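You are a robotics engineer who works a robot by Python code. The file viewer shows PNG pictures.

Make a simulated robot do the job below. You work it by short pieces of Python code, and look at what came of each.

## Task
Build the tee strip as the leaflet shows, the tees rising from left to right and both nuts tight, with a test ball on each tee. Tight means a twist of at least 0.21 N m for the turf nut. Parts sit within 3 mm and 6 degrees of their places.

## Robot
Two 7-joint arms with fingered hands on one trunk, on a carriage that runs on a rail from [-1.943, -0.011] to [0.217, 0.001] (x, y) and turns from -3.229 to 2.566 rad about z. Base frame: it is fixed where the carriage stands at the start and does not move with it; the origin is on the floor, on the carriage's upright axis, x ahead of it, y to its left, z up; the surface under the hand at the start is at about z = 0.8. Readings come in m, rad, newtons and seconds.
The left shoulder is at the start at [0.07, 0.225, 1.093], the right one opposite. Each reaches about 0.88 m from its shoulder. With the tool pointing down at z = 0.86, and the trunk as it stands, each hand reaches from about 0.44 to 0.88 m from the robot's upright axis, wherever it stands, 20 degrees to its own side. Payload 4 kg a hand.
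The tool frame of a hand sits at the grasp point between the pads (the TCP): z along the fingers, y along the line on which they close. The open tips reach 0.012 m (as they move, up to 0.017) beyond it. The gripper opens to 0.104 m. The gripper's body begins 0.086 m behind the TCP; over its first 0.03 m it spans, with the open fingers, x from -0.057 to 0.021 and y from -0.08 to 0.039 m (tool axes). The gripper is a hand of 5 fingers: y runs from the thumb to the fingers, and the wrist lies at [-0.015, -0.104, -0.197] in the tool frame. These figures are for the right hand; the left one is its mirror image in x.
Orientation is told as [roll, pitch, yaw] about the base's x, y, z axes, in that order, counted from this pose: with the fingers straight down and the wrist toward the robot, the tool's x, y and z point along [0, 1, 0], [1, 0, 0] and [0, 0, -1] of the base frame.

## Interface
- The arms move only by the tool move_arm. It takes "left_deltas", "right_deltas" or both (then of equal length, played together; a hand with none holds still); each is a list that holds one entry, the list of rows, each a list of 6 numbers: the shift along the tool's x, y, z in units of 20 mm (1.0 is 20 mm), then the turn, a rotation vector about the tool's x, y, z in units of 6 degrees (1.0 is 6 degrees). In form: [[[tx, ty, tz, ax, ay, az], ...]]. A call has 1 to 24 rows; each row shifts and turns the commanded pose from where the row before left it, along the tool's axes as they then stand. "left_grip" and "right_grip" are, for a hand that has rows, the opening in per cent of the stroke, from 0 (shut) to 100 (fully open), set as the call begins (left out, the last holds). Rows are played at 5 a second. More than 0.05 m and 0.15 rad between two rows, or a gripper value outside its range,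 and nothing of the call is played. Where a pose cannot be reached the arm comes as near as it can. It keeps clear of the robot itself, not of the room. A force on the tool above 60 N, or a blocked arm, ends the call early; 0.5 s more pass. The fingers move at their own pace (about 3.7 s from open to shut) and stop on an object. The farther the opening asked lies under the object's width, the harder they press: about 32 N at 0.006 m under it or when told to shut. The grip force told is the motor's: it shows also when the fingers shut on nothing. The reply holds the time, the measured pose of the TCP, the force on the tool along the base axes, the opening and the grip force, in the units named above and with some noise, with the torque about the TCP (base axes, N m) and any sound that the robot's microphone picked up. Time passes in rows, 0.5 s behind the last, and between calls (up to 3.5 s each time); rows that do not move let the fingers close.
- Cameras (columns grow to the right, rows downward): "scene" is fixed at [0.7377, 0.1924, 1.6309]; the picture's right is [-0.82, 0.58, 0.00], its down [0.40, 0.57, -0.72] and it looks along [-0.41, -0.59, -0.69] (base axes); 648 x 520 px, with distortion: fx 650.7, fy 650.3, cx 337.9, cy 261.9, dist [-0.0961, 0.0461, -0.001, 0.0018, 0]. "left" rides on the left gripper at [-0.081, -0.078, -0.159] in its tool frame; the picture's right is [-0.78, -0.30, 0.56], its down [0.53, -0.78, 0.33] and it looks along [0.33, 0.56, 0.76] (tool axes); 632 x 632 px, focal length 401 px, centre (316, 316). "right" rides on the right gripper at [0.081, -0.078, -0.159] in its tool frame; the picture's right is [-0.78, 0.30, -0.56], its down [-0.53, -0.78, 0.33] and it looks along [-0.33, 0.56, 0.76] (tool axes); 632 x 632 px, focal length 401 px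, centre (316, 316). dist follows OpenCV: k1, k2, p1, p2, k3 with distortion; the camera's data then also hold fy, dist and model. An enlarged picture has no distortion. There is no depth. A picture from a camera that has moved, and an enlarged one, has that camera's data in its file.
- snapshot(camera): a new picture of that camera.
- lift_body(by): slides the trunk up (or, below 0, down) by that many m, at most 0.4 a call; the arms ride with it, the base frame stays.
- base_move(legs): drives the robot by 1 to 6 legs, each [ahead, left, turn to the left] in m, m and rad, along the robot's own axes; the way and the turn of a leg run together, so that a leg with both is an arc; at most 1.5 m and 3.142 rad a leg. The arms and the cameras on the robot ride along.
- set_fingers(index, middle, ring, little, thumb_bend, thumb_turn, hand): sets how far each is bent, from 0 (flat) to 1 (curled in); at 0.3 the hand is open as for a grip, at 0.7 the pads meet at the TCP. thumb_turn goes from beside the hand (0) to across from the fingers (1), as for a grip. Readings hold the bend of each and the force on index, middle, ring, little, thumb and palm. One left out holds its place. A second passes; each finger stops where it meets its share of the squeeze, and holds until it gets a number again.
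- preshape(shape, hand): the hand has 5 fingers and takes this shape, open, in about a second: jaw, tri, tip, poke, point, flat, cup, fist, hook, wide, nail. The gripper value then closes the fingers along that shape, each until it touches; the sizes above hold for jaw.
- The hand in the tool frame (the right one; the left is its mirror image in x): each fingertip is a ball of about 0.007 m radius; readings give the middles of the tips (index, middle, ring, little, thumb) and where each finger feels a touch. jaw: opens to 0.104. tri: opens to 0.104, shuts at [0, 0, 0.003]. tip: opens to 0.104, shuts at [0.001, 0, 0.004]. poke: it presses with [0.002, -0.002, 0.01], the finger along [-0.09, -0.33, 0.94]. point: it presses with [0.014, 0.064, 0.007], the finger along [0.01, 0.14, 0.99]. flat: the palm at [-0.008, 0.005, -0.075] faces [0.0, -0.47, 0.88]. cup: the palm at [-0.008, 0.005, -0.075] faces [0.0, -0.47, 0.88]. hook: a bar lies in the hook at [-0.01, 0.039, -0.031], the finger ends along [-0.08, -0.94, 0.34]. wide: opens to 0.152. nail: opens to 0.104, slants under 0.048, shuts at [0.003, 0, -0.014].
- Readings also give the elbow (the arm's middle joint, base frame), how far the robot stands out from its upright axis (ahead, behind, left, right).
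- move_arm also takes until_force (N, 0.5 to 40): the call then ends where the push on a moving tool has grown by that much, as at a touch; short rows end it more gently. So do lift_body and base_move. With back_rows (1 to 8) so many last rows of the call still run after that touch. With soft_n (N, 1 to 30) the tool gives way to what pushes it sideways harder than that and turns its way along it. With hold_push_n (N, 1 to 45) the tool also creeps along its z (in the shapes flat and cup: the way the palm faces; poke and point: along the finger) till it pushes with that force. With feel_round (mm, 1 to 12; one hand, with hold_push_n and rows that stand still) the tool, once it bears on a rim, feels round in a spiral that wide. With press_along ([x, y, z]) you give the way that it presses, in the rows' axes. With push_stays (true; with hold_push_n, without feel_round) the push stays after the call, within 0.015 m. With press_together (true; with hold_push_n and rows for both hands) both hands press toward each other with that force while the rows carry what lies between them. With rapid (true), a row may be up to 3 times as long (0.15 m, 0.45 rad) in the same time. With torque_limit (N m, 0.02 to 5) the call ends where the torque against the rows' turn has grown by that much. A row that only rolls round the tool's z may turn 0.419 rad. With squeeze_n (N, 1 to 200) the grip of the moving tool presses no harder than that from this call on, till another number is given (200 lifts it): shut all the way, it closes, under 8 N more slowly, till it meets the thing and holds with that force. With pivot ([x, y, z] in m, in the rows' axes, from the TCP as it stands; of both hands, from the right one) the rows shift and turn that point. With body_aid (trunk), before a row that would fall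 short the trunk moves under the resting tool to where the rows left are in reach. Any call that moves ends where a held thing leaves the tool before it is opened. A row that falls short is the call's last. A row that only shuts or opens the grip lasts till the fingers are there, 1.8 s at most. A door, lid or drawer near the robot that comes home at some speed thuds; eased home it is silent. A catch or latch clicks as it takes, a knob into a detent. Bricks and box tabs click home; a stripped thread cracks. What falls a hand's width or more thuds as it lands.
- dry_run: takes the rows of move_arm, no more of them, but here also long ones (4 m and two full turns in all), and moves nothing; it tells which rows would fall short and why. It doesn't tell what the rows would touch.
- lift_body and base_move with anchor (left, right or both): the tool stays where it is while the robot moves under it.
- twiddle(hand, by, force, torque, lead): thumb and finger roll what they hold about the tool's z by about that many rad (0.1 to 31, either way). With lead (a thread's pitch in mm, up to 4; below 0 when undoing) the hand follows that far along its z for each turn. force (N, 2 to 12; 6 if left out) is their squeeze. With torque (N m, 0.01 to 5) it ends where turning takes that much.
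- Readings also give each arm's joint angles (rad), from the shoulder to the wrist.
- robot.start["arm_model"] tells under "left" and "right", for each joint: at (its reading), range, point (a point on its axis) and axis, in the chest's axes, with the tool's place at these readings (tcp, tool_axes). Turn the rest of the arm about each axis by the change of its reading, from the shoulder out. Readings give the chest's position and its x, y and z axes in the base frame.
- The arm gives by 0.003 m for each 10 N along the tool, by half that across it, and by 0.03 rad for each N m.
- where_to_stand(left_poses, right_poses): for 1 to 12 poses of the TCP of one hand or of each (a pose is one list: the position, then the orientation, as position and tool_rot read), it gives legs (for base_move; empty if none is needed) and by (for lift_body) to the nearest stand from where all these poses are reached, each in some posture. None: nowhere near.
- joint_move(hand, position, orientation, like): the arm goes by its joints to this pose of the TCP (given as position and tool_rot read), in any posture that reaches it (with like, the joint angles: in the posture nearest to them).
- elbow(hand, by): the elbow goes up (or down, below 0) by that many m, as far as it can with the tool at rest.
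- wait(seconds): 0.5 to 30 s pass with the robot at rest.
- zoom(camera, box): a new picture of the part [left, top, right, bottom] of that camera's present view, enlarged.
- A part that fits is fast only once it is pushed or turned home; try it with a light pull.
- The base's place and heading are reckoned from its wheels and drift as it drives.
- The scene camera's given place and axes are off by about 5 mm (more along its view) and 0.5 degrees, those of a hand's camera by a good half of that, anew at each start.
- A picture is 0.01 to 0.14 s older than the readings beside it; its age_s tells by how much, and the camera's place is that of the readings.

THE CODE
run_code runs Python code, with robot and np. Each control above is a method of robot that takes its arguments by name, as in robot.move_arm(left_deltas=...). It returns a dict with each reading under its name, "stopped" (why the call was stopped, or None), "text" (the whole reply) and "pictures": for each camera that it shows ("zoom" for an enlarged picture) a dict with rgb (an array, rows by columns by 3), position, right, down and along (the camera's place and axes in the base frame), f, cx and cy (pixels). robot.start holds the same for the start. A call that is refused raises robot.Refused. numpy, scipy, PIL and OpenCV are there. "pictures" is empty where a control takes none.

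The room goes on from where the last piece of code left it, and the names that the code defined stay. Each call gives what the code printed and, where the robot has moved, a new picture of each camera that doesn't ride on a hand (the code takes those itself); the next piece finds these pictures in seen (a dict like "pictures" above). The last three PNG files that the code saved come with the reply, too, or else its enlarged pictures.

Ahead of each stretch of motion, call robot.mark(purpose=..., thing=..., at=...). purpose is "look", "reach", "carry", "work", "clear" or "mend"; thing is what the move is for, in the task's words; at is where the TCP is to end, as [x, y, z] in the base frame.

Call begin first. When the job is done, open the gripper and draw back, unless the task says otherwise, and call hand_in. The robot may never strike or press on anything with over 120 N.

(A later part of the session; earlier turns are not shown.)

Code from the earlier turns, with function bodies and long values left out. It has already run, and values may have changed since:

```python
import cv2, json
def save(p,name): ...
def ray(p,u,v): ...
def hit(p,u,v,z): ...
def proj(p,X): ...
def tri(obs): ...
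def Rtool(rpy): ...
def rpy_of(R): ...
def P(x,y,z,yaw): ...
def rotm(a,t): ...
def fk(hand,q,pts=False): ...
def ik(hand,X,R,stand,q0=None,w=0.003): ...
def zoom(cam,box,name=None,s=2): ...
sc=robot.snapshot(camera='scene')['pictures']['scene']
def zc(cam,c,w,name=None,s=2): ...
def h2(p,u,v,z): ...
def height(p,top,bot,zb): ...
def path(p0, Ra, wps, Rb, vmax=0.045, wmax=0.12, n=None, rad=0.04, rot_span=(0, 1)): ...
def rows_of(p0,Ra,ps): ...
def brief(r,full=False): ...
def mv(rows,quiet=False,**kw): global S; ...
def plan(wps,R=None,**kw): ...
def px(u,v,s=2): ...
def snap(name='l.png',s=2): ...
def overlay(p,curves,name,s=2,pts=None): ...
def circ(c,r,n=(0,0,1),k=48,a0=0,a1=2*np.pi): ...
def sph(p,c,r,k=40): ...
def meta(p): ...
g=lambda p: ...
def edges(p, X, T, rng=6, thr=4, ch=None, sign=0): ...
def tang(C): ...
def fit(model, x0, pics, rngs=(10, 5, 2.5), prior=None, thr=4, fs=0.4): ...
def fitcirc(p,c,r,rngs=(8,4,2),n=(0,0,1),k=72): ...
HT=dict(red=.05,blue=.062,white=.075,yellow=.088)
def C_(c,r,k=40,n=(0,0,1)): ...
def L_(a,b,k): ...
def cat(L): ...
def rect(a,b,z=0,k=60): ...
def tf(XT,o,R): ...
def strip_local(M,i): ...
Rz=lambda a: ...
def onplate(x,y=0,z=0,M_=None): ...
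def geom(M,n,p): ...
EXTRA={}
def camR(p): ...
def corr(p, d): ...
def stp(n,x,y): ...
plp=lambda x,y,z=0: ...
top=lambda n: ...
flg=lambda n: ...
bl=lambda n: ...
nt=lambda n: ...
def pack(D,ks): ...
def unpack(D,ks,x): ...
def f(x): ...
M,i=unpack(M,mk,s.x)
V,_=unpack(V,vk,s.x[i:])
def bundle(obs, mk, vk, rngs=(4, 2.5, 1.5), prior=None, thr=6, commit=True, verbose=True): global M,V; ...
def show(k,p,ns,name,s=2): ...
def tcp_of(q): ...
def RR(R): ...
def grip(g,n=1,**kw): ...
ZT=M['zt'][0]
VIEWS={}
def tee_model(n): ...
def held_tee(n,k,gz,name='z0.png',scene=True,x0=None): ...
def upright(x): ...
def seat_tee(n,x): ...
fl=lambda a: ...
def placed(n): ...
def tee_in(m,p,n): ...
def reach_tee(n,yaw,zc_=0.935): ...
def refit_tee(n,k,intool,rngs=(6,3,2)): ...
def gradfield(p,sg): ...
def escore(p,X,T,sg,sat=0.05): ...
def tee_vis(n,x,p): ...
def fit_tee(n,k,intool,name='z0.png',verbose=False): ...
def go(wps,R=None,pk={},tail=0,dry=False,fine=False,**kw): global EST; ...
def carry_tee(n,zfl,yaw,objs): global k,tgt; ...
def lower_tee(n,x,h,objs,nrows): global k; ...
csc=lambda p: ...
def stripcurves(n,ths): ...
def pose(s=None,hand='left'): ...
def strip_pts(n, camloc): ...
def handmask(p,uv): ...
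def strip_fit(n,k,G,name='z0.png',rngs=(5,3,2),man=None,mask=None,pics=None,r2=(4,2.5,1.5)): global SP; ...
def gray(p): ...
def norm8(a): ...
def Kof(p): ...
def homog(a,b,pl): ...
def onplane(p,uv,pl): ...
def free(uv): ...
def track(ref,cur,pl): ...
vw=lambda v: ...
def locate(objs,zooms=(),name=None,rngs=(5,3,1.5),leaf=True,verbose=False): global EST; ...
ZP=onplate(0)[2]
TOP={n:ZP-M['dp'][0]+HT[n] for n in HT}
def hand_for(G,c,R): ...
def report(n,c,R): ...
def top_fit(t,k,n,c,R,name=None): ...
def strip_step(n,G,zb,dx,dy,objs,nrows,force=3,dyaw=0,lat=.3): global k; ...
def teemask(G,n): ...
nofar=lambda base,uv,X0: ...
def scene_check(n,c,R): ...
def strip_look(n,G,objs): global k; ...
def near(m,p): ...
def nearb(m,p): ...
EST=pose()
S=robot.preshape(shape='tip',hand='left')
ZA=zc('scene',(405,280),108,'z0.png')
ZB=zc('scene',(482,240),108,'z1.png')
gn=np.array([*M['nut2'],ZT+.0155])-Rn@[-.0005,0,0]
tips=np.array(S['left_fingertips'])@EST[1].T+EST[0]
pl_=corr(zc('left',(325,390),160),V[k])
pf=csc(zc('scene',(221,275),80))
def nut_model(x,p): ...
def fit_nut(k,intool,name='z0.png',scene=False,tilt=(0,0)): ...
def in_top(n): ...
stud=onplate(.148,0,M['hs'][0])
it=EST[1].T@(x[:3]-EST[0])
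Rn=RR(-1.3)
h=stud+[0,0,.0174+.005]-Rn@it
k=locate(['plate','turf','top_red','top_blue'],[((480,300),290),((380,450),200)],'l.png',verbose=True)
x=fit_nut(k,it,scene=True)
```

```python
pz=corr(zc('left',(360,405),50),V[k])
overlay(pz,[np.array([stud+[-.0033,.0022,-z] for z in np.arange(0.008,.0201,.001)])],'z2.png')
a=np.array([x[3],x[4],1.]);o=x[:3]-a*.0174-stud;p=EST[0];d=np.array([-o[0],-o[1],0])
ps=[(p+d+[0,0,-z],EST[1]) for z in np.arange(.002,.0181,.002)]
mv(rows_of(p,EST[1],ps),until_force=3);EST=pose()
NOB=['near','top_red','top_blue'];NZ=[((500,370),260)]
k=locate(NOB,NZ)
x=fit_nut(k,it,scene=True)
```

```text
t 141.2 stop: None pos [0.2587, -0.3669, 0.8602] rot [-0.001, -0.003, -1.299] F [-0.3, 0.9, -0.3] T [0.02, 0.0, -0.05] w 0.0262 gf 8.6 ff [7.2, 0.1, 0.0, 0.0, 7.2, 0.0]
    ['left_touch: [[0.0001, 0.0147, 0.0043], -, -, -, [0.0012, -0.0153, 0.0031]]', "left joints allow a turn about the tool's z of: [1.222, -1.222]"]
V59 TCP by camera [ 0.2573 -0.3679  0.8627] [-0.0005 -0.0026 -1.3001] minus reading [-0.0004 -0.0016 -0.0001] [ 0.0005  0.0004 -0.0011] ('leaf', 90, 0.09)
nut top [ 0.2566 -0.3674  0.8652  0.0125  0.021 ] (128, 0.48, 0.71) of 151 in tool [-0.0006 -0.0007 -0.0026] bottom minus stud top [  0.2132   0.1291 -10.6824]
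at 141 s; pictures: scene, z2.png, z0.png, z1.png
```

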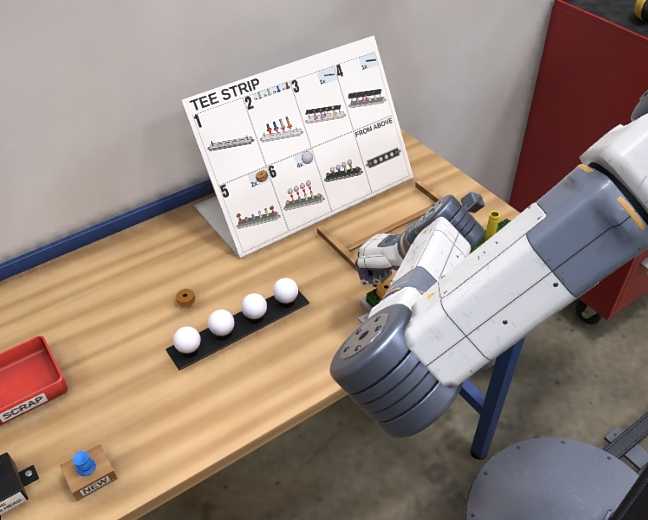

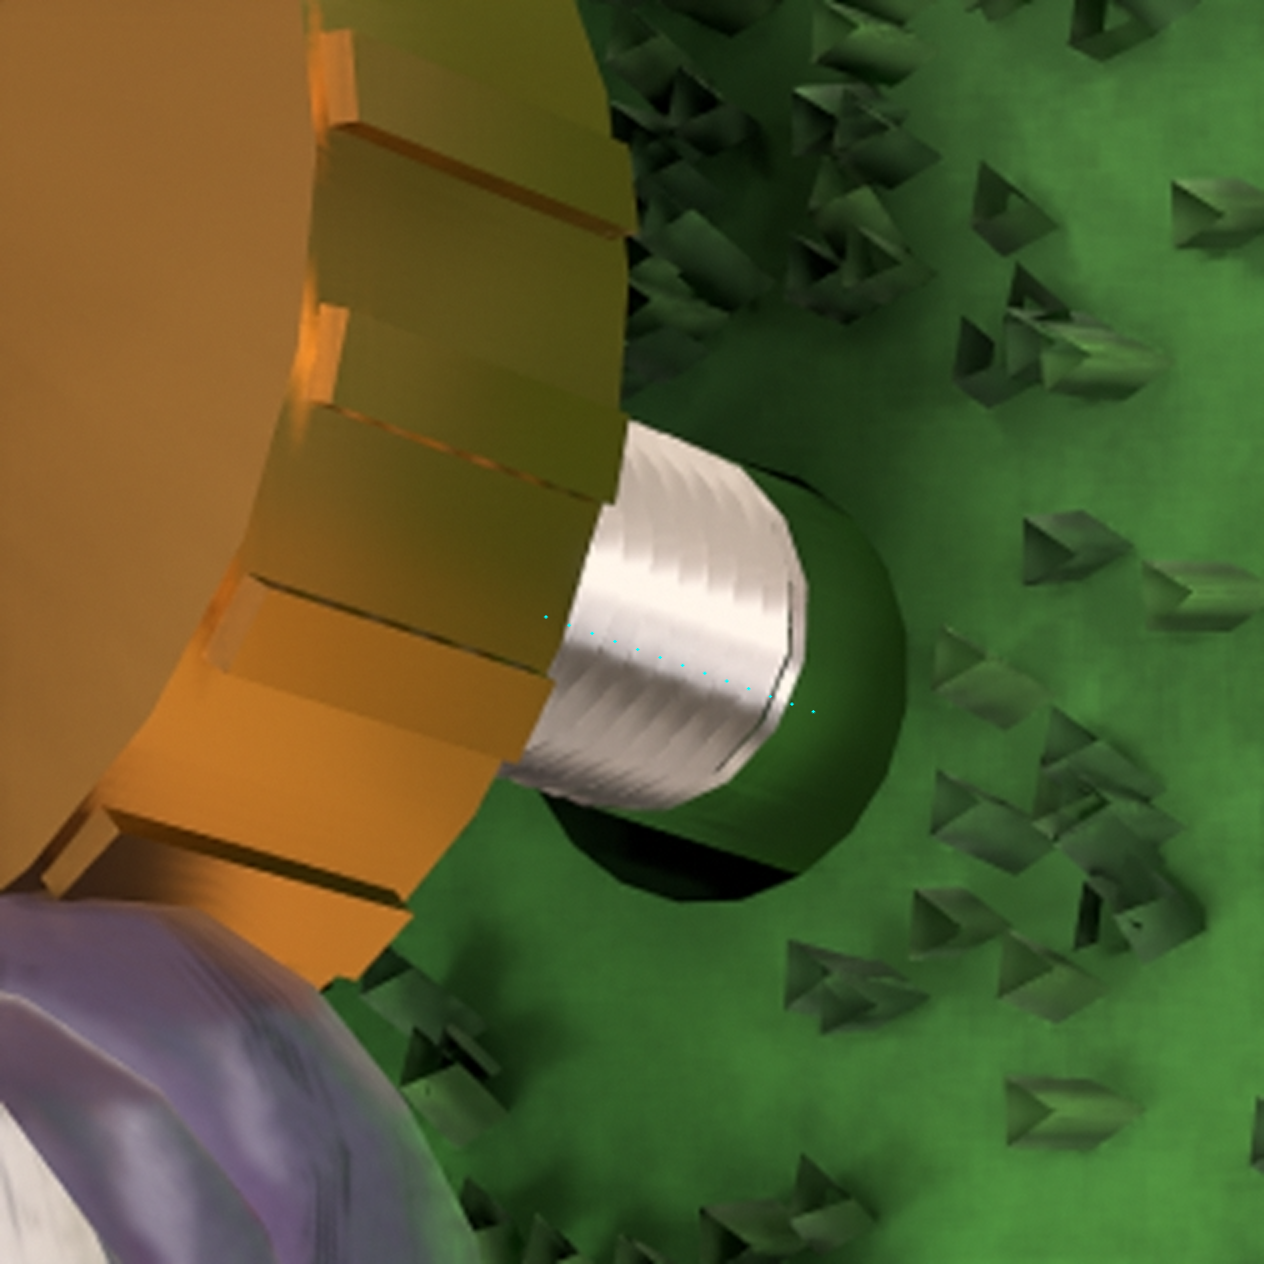

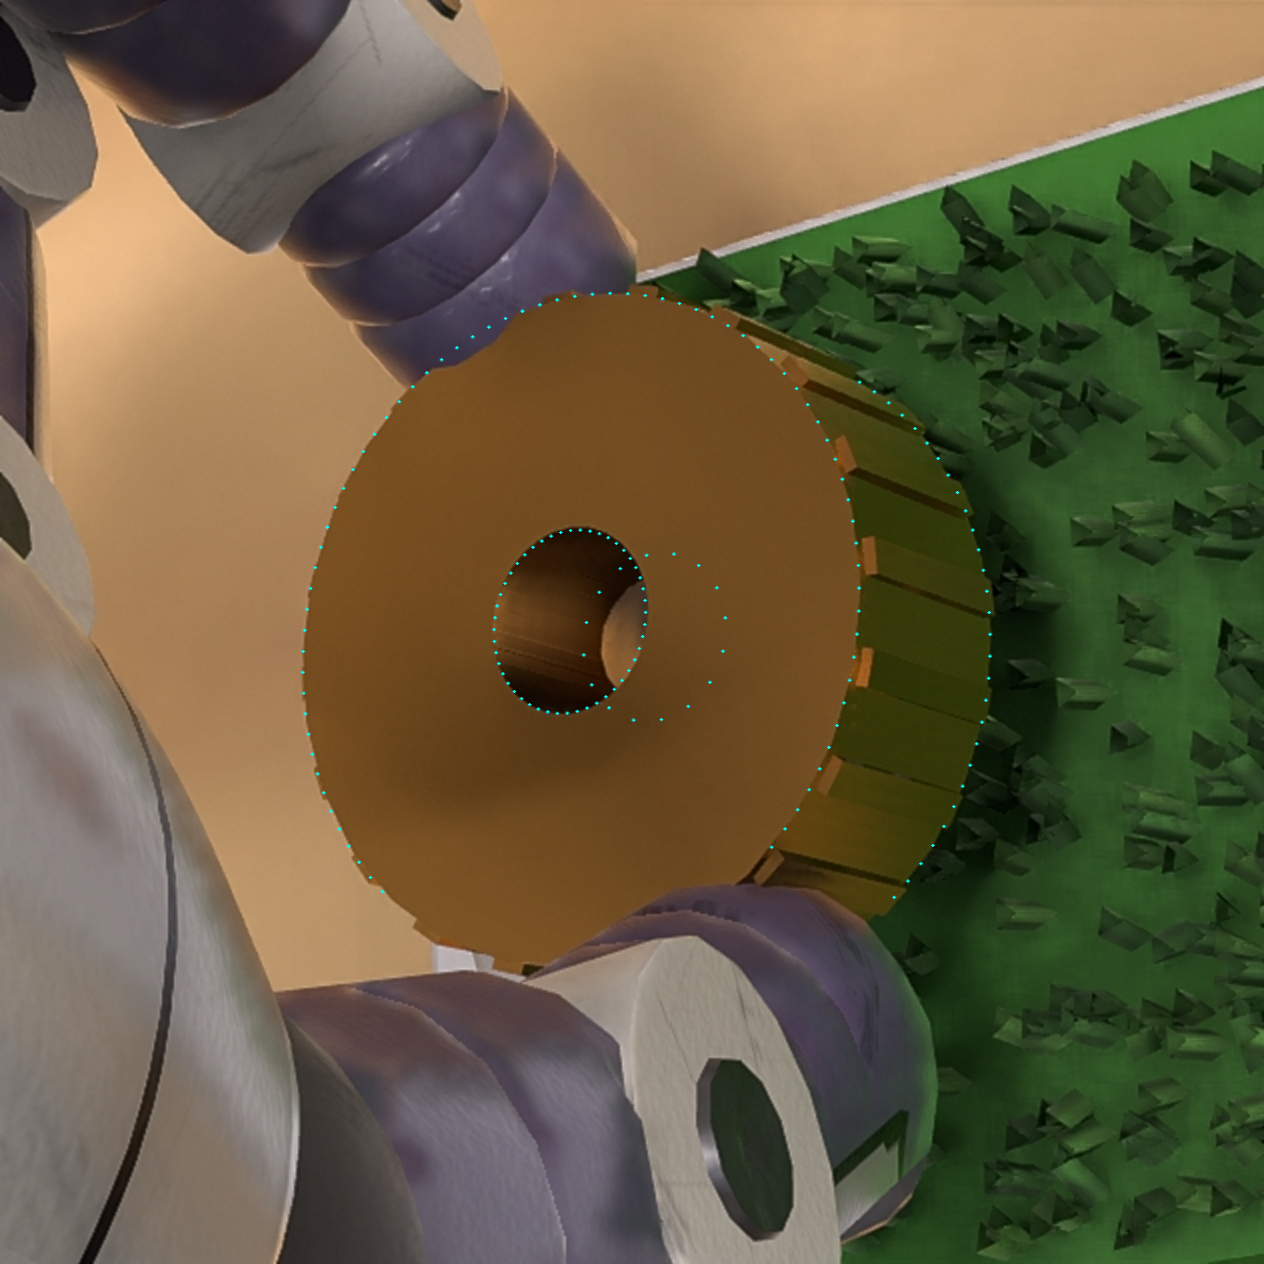

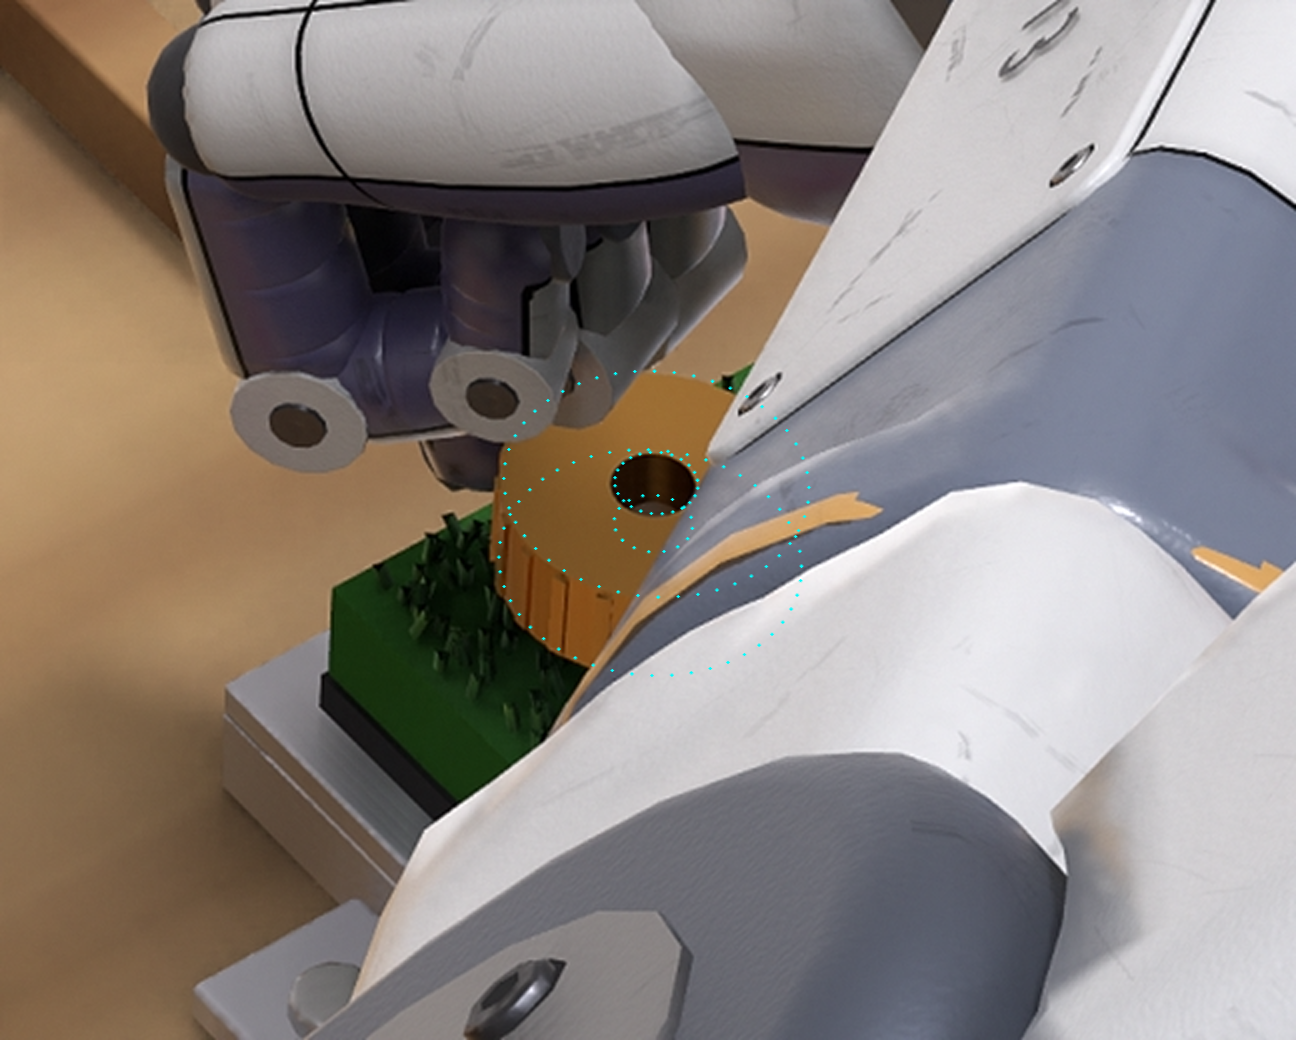

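```python
p=EST[0];d=np.array([-.0002,-.0002,0])
ps=[(p+d+[0,0,-z],EST[1]) for z in np.arange(.0015,.0121,.0015)]
mv(rows_of(p,EST[1],ps),until_force=3);EST=pose()
k=locate(NOB,NZ)
x=fit_nut(k,it,scene=True);print('gap to turf',x[2]-.0174-(ZP+.018))
```

```text
t 142.6 stop: stopped in row 4 (left hand): the force on the tool changed by as much as was asked; the commanded pose now lies on the row's line, as far along as the tool got pos [0.2585, -0.3683, 0.858] rot [-0.001, -0.003, -1.301] F [0.5, 0.9, 0.8] T [0.01, -0.02, -0.06] w 0.0266 gf 8.4 ff [7.7, 0.0, 0.0, 0.1, 7.8, 0.1]
    ['left_touch: [[-0.0001, 0.0162, 0.0038], -, -, -, [0.0002, -0.0146, 0.0026]]', "left joints allow a turn about the tool's z of: [1.222, -1.222]", "stopped in row 4 (left hand): the force on the tool changed by as much as was asked; the commanded pose now lies on the row's line, as far along as the tool got"]
V60 TCP by camera [ 0.2567 -0.3677  0.86  ] [-0.0011 -0.0021 -1.3008] minus reading [-0.0008  0.     -0.0006] [-0.0001  0.0009  0.0002] ('leaf', 88, 0.09)
nut top [ 0.256  -0.3675  0.8629  0.0026 -0.0003] (122, 0.46, 0.71) of 144 in tool [-0.0007 -0.0003 -0.0029] bottom minus stud top [ -0.2783   0.3457 -12.9909]
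gap to turf 0.008390182998876283
at 143 s; pictures: scene, z0.png, z1.png
```

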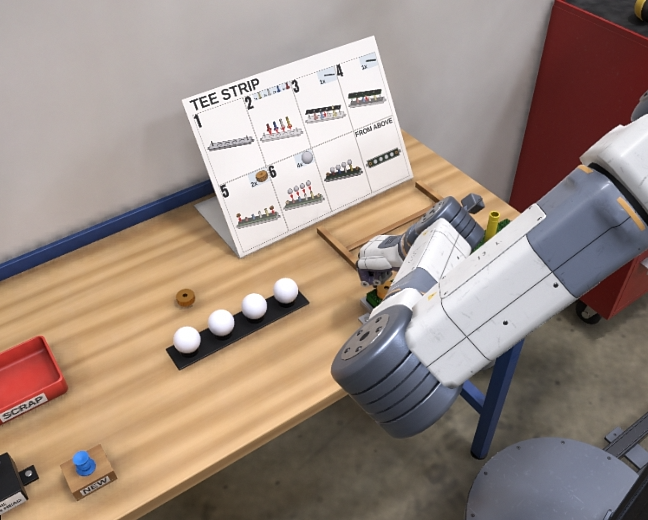

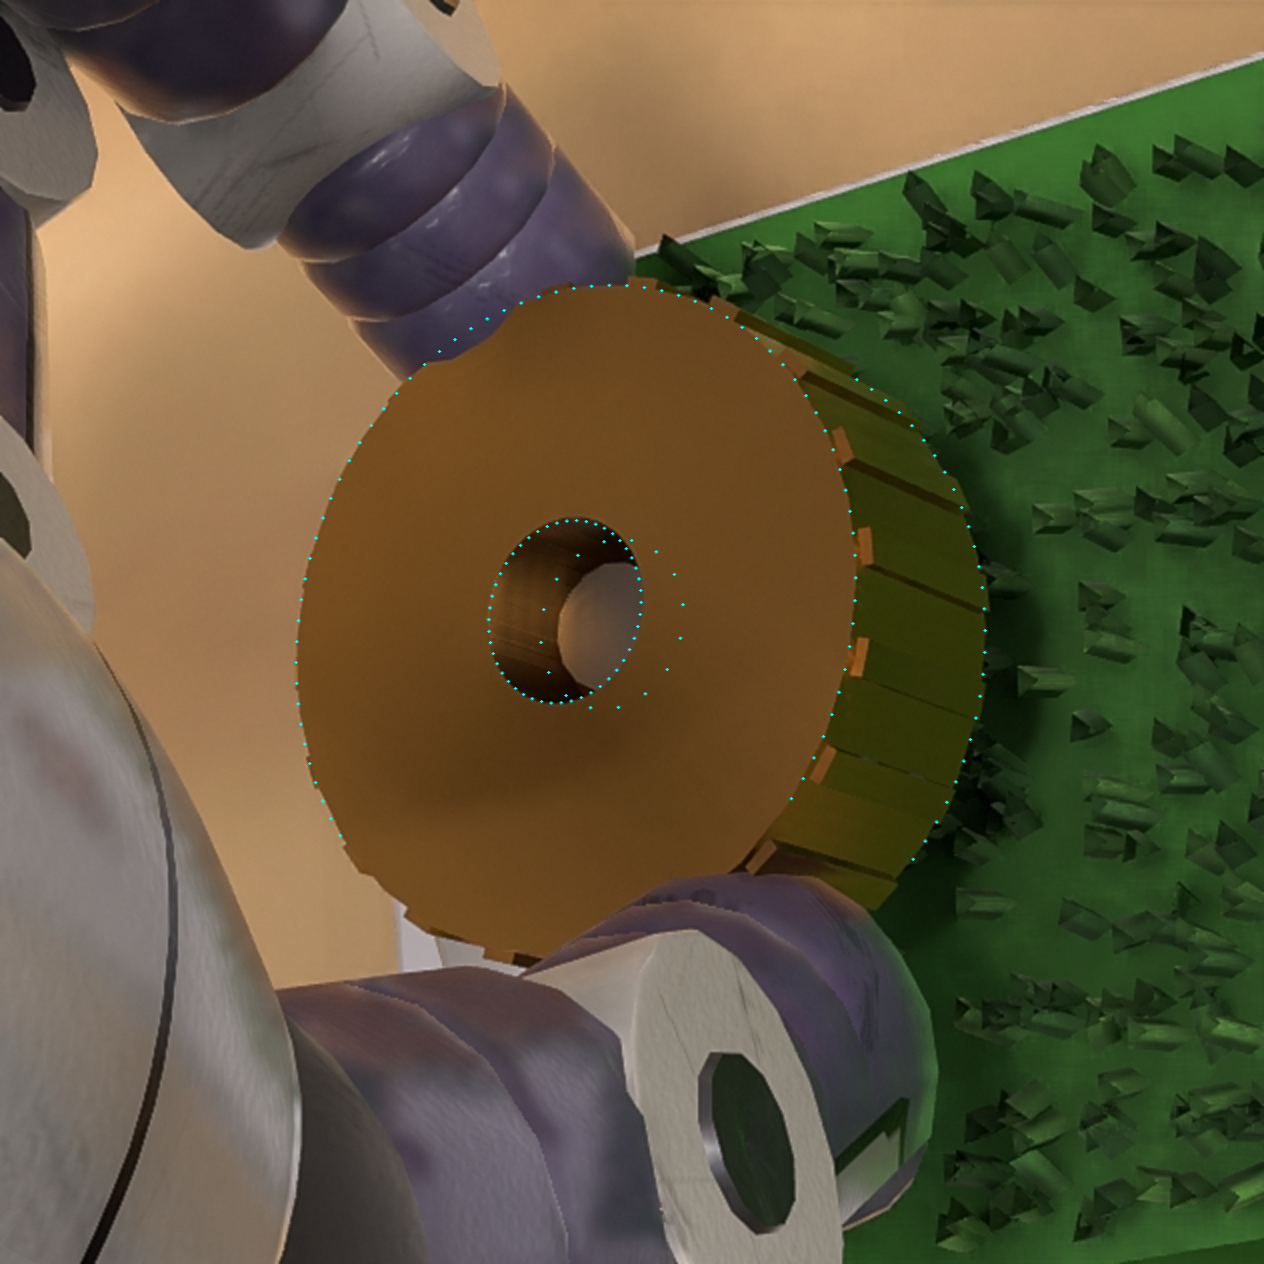

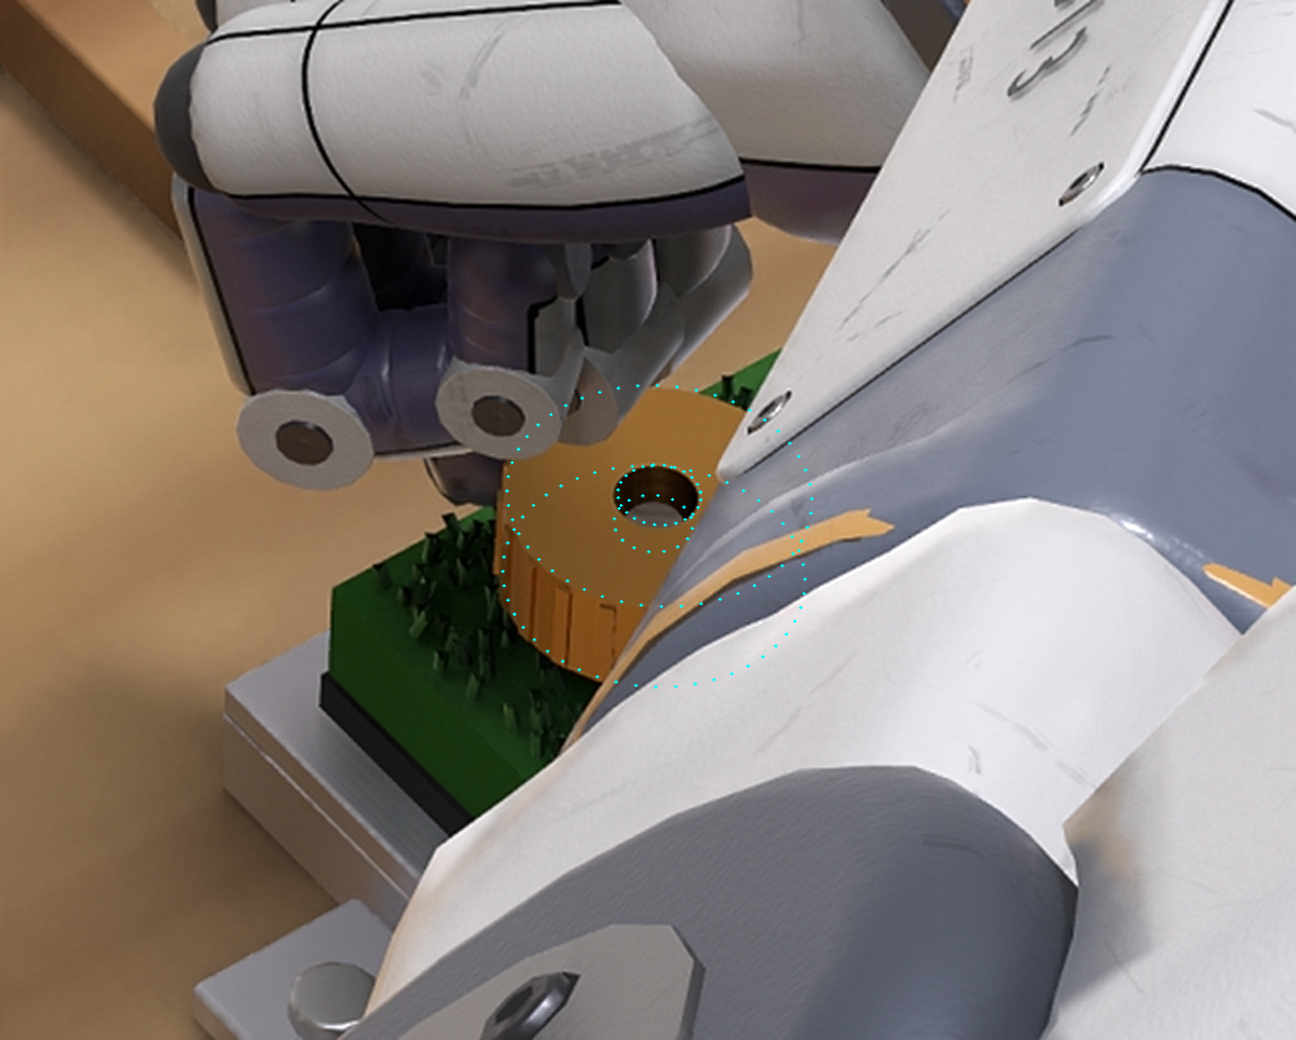

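```python
import inspect
robot.mark(purpose="work",thing="first turf nut: screw down on the left stud",at=[0.2567,-0.3677,0.850])
S=robot.twiddle(hand='left',by=12.6,force=6,torque=0.1,lead=1.25)
brief(S,True);EST=pose()
k=locate(NOB,NZ,leaf=False)
x=fit_nut(k,(-0.0007,-0.0003,-0.0029),'z0.png')
p=snap('a.png')
```

```text
t 182.5 stop: None pos [0.2572, -0.3672, 0.8554] rot [-0.001, -0.003, -1.299] F [-0.4, -0.5, 1.6] T [0.0, 0.02, 0.01] w 0.0351 gf 0.1 ff [0.1, 0.0, 0.0, 0.0, 0.1, 0.0]
    ['fingers rolled: 12.619', 'strokes: 20']
   q [0.567, 0.778, -1.417, 1.976, 0.03, -1.185, 1.442] elbow [0.4919, -0.0759, 1.1398] tips [[0.0011, 0.0245, 0.0046], [0.0079, -0.0039, -0.0513], [0.0255, -0.0061, -0.059], [0.0365, -0.0068, -0.0638], [-0.0002, -0.0244, 0.0028]] chest [-0.0015, -0.0013, 1.3523]
V61 TCP by camera [ 0.2568 -0.3676  0.857 ] [-0.0012  0.0014 -1.3005] minus reading [ 0.0006 -0.001  -0.001 ] [-0.0002  0.0044 -0.0015] 
nut top [ 0.2561 -0.3679  0.8593  0.0025 -0.0045] (145, 0.51, 0.86) of 164 in tool [-0.0007  0.0001 -0.0023] bottom minus stud top [ -0.0892   0.0649 -16.6479]
at 182 s; pictures: scene, z0.png, a.png
```

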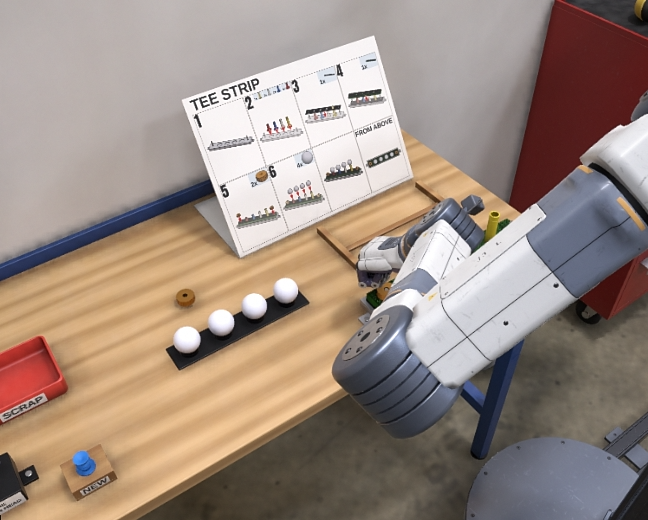

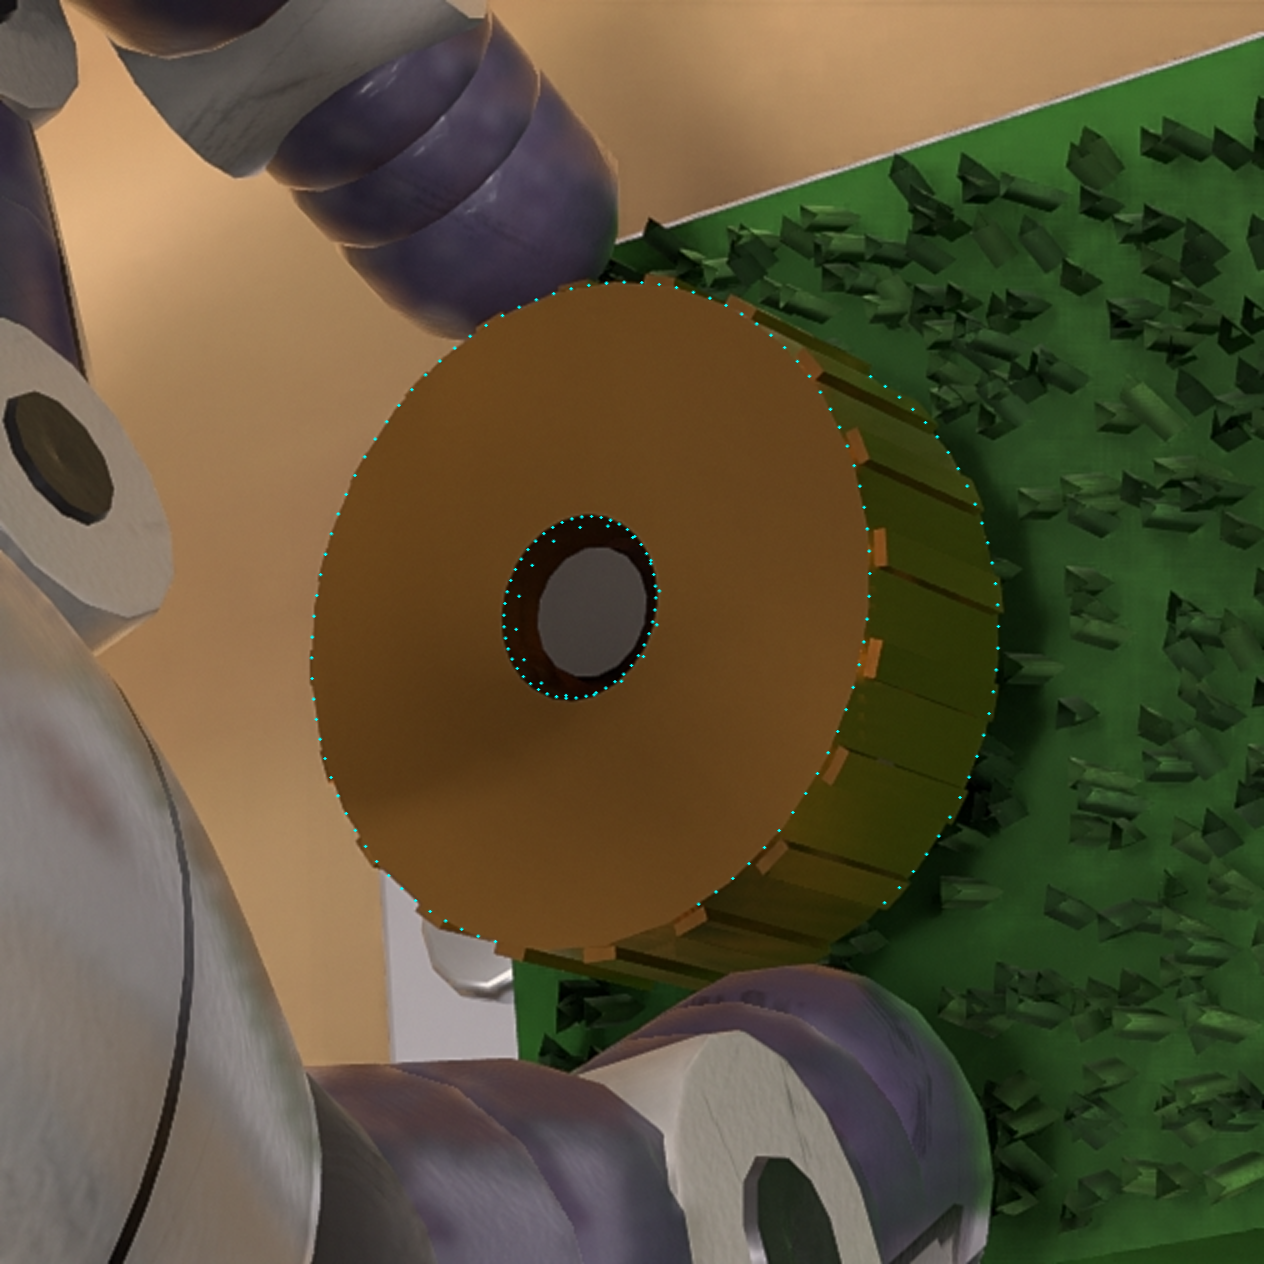

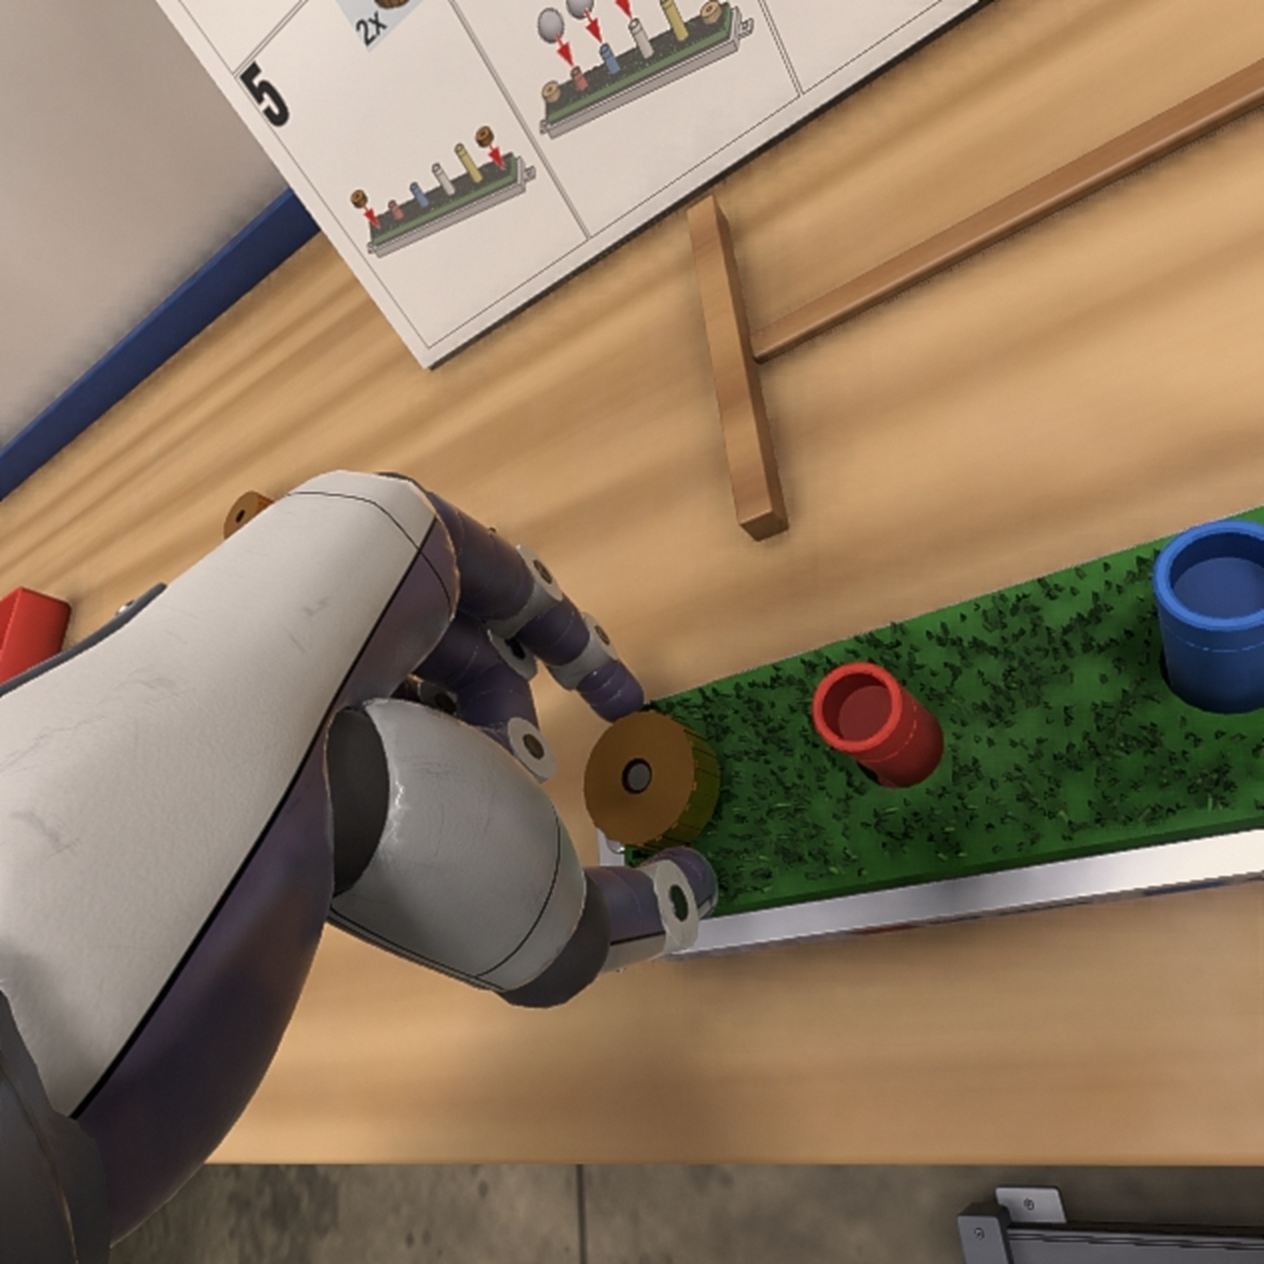

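```python
S=robot.twiddle(hand='left',by=20,force=6,torque=0.30,lead=1.9)
brief(S,True);EST=pose()
k=locate(NOB,NZ,leaf=False)
x=fit_nut(k,(-0.0007,-0.0003,-0.0029),'z0.png')
```

```text
t 244.2 stop: None pos [0.2567, -0.3673, 0.8523] rot [-0.001, -0.003, -1.299] F [-0.7, -0.4, -0.8] T [0.02, 0.0, -0.02] w 0.0289 gf 0.0 ff [0.0, 0.0, 0.1, 0.0, 0.1, 0.1]
    ['left_mean force: [0.05, 0.64, 0.04]', 'right_mean force: [0.05, -0.07, 0.22]', 'fingers rolled: 19.6', 'strokes: 30']
   q [0.562, 0.775, -1.417, 1.969, 0.024, -1.18, 1.442] elbow [0.4903, -0.0784, 1.1375] tips [[-0.0092, 0.0231, 0.0048], [0.0074, -0.0032, -0.0512], [0.0255, -0.0061, -0.059], [0.0368, -0.0068, -0.0652], [0.0089, -0.022, 0.0031]] chest [-0.0014, -0.0013, 1.3523]
V62 TCP by camera [ 0.2566 -0.3676  0.8544] [-0.0005  0.0014 -1.3004] minus reading [ 0.0009 -0.0009 -0.0005] [ 0.0005  0.0044 -0.0014] 
nut top [ 0.2561 -0.3678  0.8572  0.0031 -0.005 ] (158, 0.5, 0.84) of 176 in tool [-0.0006  0.     -0.0028] bottom minus stud top [ -0.1721   0.1506 -18.7599]
at 244 s; pictures: scene, z0.png
```

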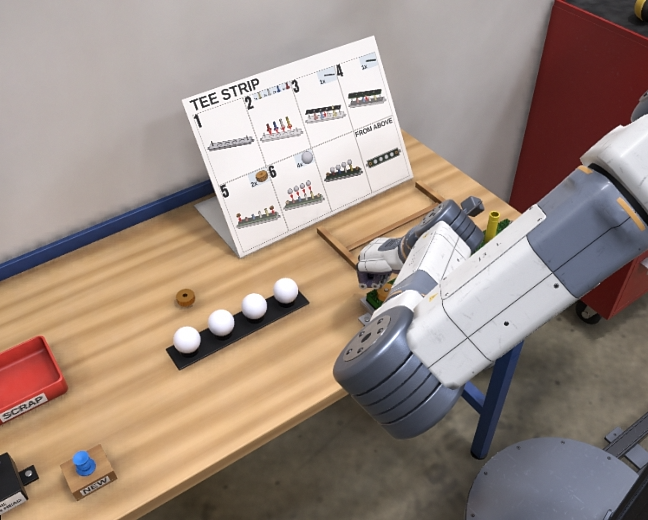

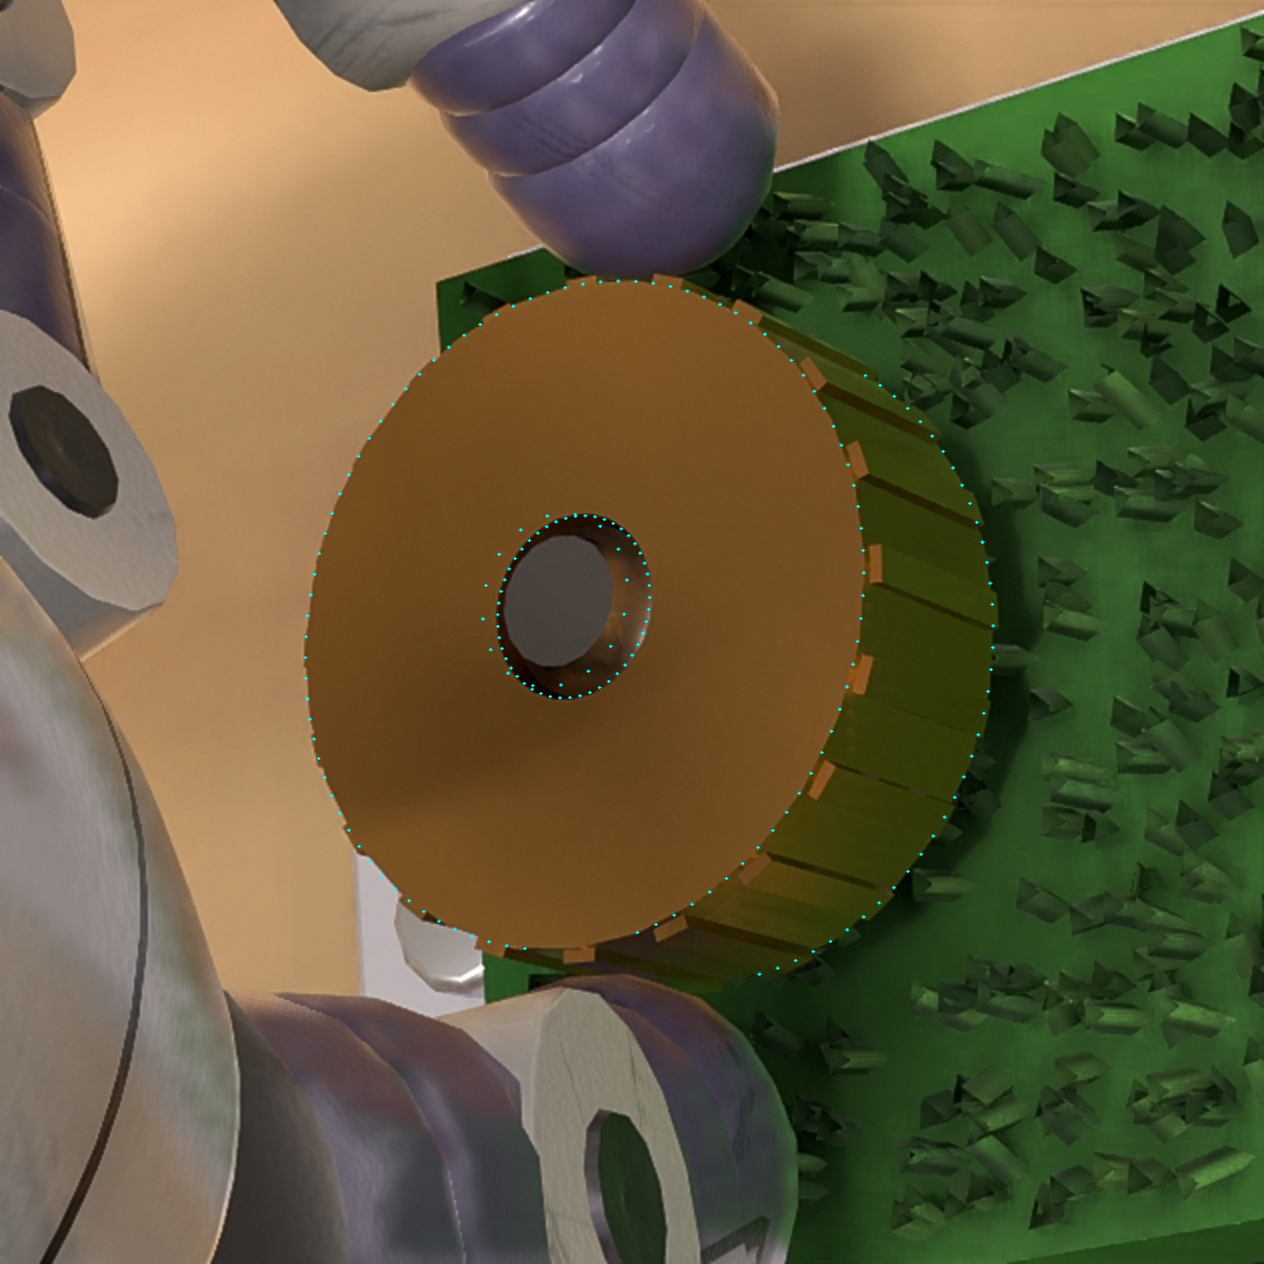

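```python
print(S['text'])
pf=csc(zc('scene',proj(csc(sc),stud-[0,0,.012]),60));overlay(pf,[nut_model(x,pf)[0][::3],circ(np.r_[stud[:2],ZP+.018],.009,k=16)],'z1.png')
base=corr(VIEWS[k][0][0][1],V[k])
pic=corr(zc('left',proj(base,np.r_[stud[:2],ZP+.018]+[-.01,0,0]),70),V[k]);overlay(pic,[circ(np.r_[stud[:2],ZP+.018],.009,k=24)],'z2.png')
print(M['hs'],{k_:v for k_,v in M.items() if 'nut' in k_ or 'turf' in k_})
```

```text
time: 244.2
left_position: [0.2567, -0.3673, 0.8523]
left_tool_rot: [-0.001, -0.003, -1.299]
left_ft_force: [-0.7, -0.4, -0.8]
left_mean force: [0.05, 0.64, 0.04]
left_ft_torque: [0.02, 0.0, -0.02]
left_width: 0.0289
left_grip_force: 0.0
left_shape: tip
left_bend: [0.58, 0.96, 0.98, 0.99, 0.64, 1.0]
left_finger forces: [0.0, 0.0, 0.1, 0.0, 0.1, 0.1]
left_fingertips: [[-0.0092, 0.0231, 0.0048], [0.0074, -0.0032, -0.0512], [0.0255, -0.0061, -0.059], [0.0368, -0.0068, -0.0652], [0.0089, -0.022, 0.0031]]
left_joint angles: [0.562, 0.775, -1.417, 1.969, 0.024, -1.18, 1.442]
left_elbow: [0.4903, -0.0784, 1.1375]
right_position: [-0.2863, -0.4472, 1.3463]
right_tool_rot: [0.0, 0.0, -1.287]
right_ft_force: [-0.9, 0.0, -0.1]
right_mean force: [0.05, -0.07, 0.22]
right_ft_torque: [0.02, 0.0, -0.01]
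right_width: 0.1036
right_grip_force: 0.1
right_shape: jaw
right_bend: [0.3, 0.3, 0.3, 0.3, 0.3, 0.97]
right_finger forces: [0.0, 0.0, 0.0, 0.0, 0.0, 0.0]
right_fingertips: [[0.0058, 0.0572, 0.0032], [-0.011, 0.059, 0.0042], [-0.0278, 0.0594, 0.0003], [-0.0426, 0.0575, -0.0183], [-0.0003, -0.0597, 0.0027]]
right_joint angles: [0.164, 1.367, 0.764, 2.255, 1.602, -1.895, 0.569]
right_elbow: [-0.5124, -0.2479, 1.3038]
trunk travel left (down, up): [-0.848, 0.092]
robot x, y, heading: [0.0034, -0.0051, -1.287]
stands out: [0.475, 0.715, 0.517, 2.114]
chest position: [-0.0014, -0.0013, 1.3523]
chest axes: [[0.28, -0.96, -0.0001], [0.96, 0.28, 0.0], [0.0, -0.0001, 1.0]]
fingers rolled: 19.6
strokes: 30
[0.0394 0.003 ] {'turf': array([ 0.1076, -0.3678,  0.0035]), 'nut1': array([ 0.5249, -0.5847]), 'nut2': array([ 0.4578, -0.5769])}
at 244 s; pictures: z1.png, z2.png
```

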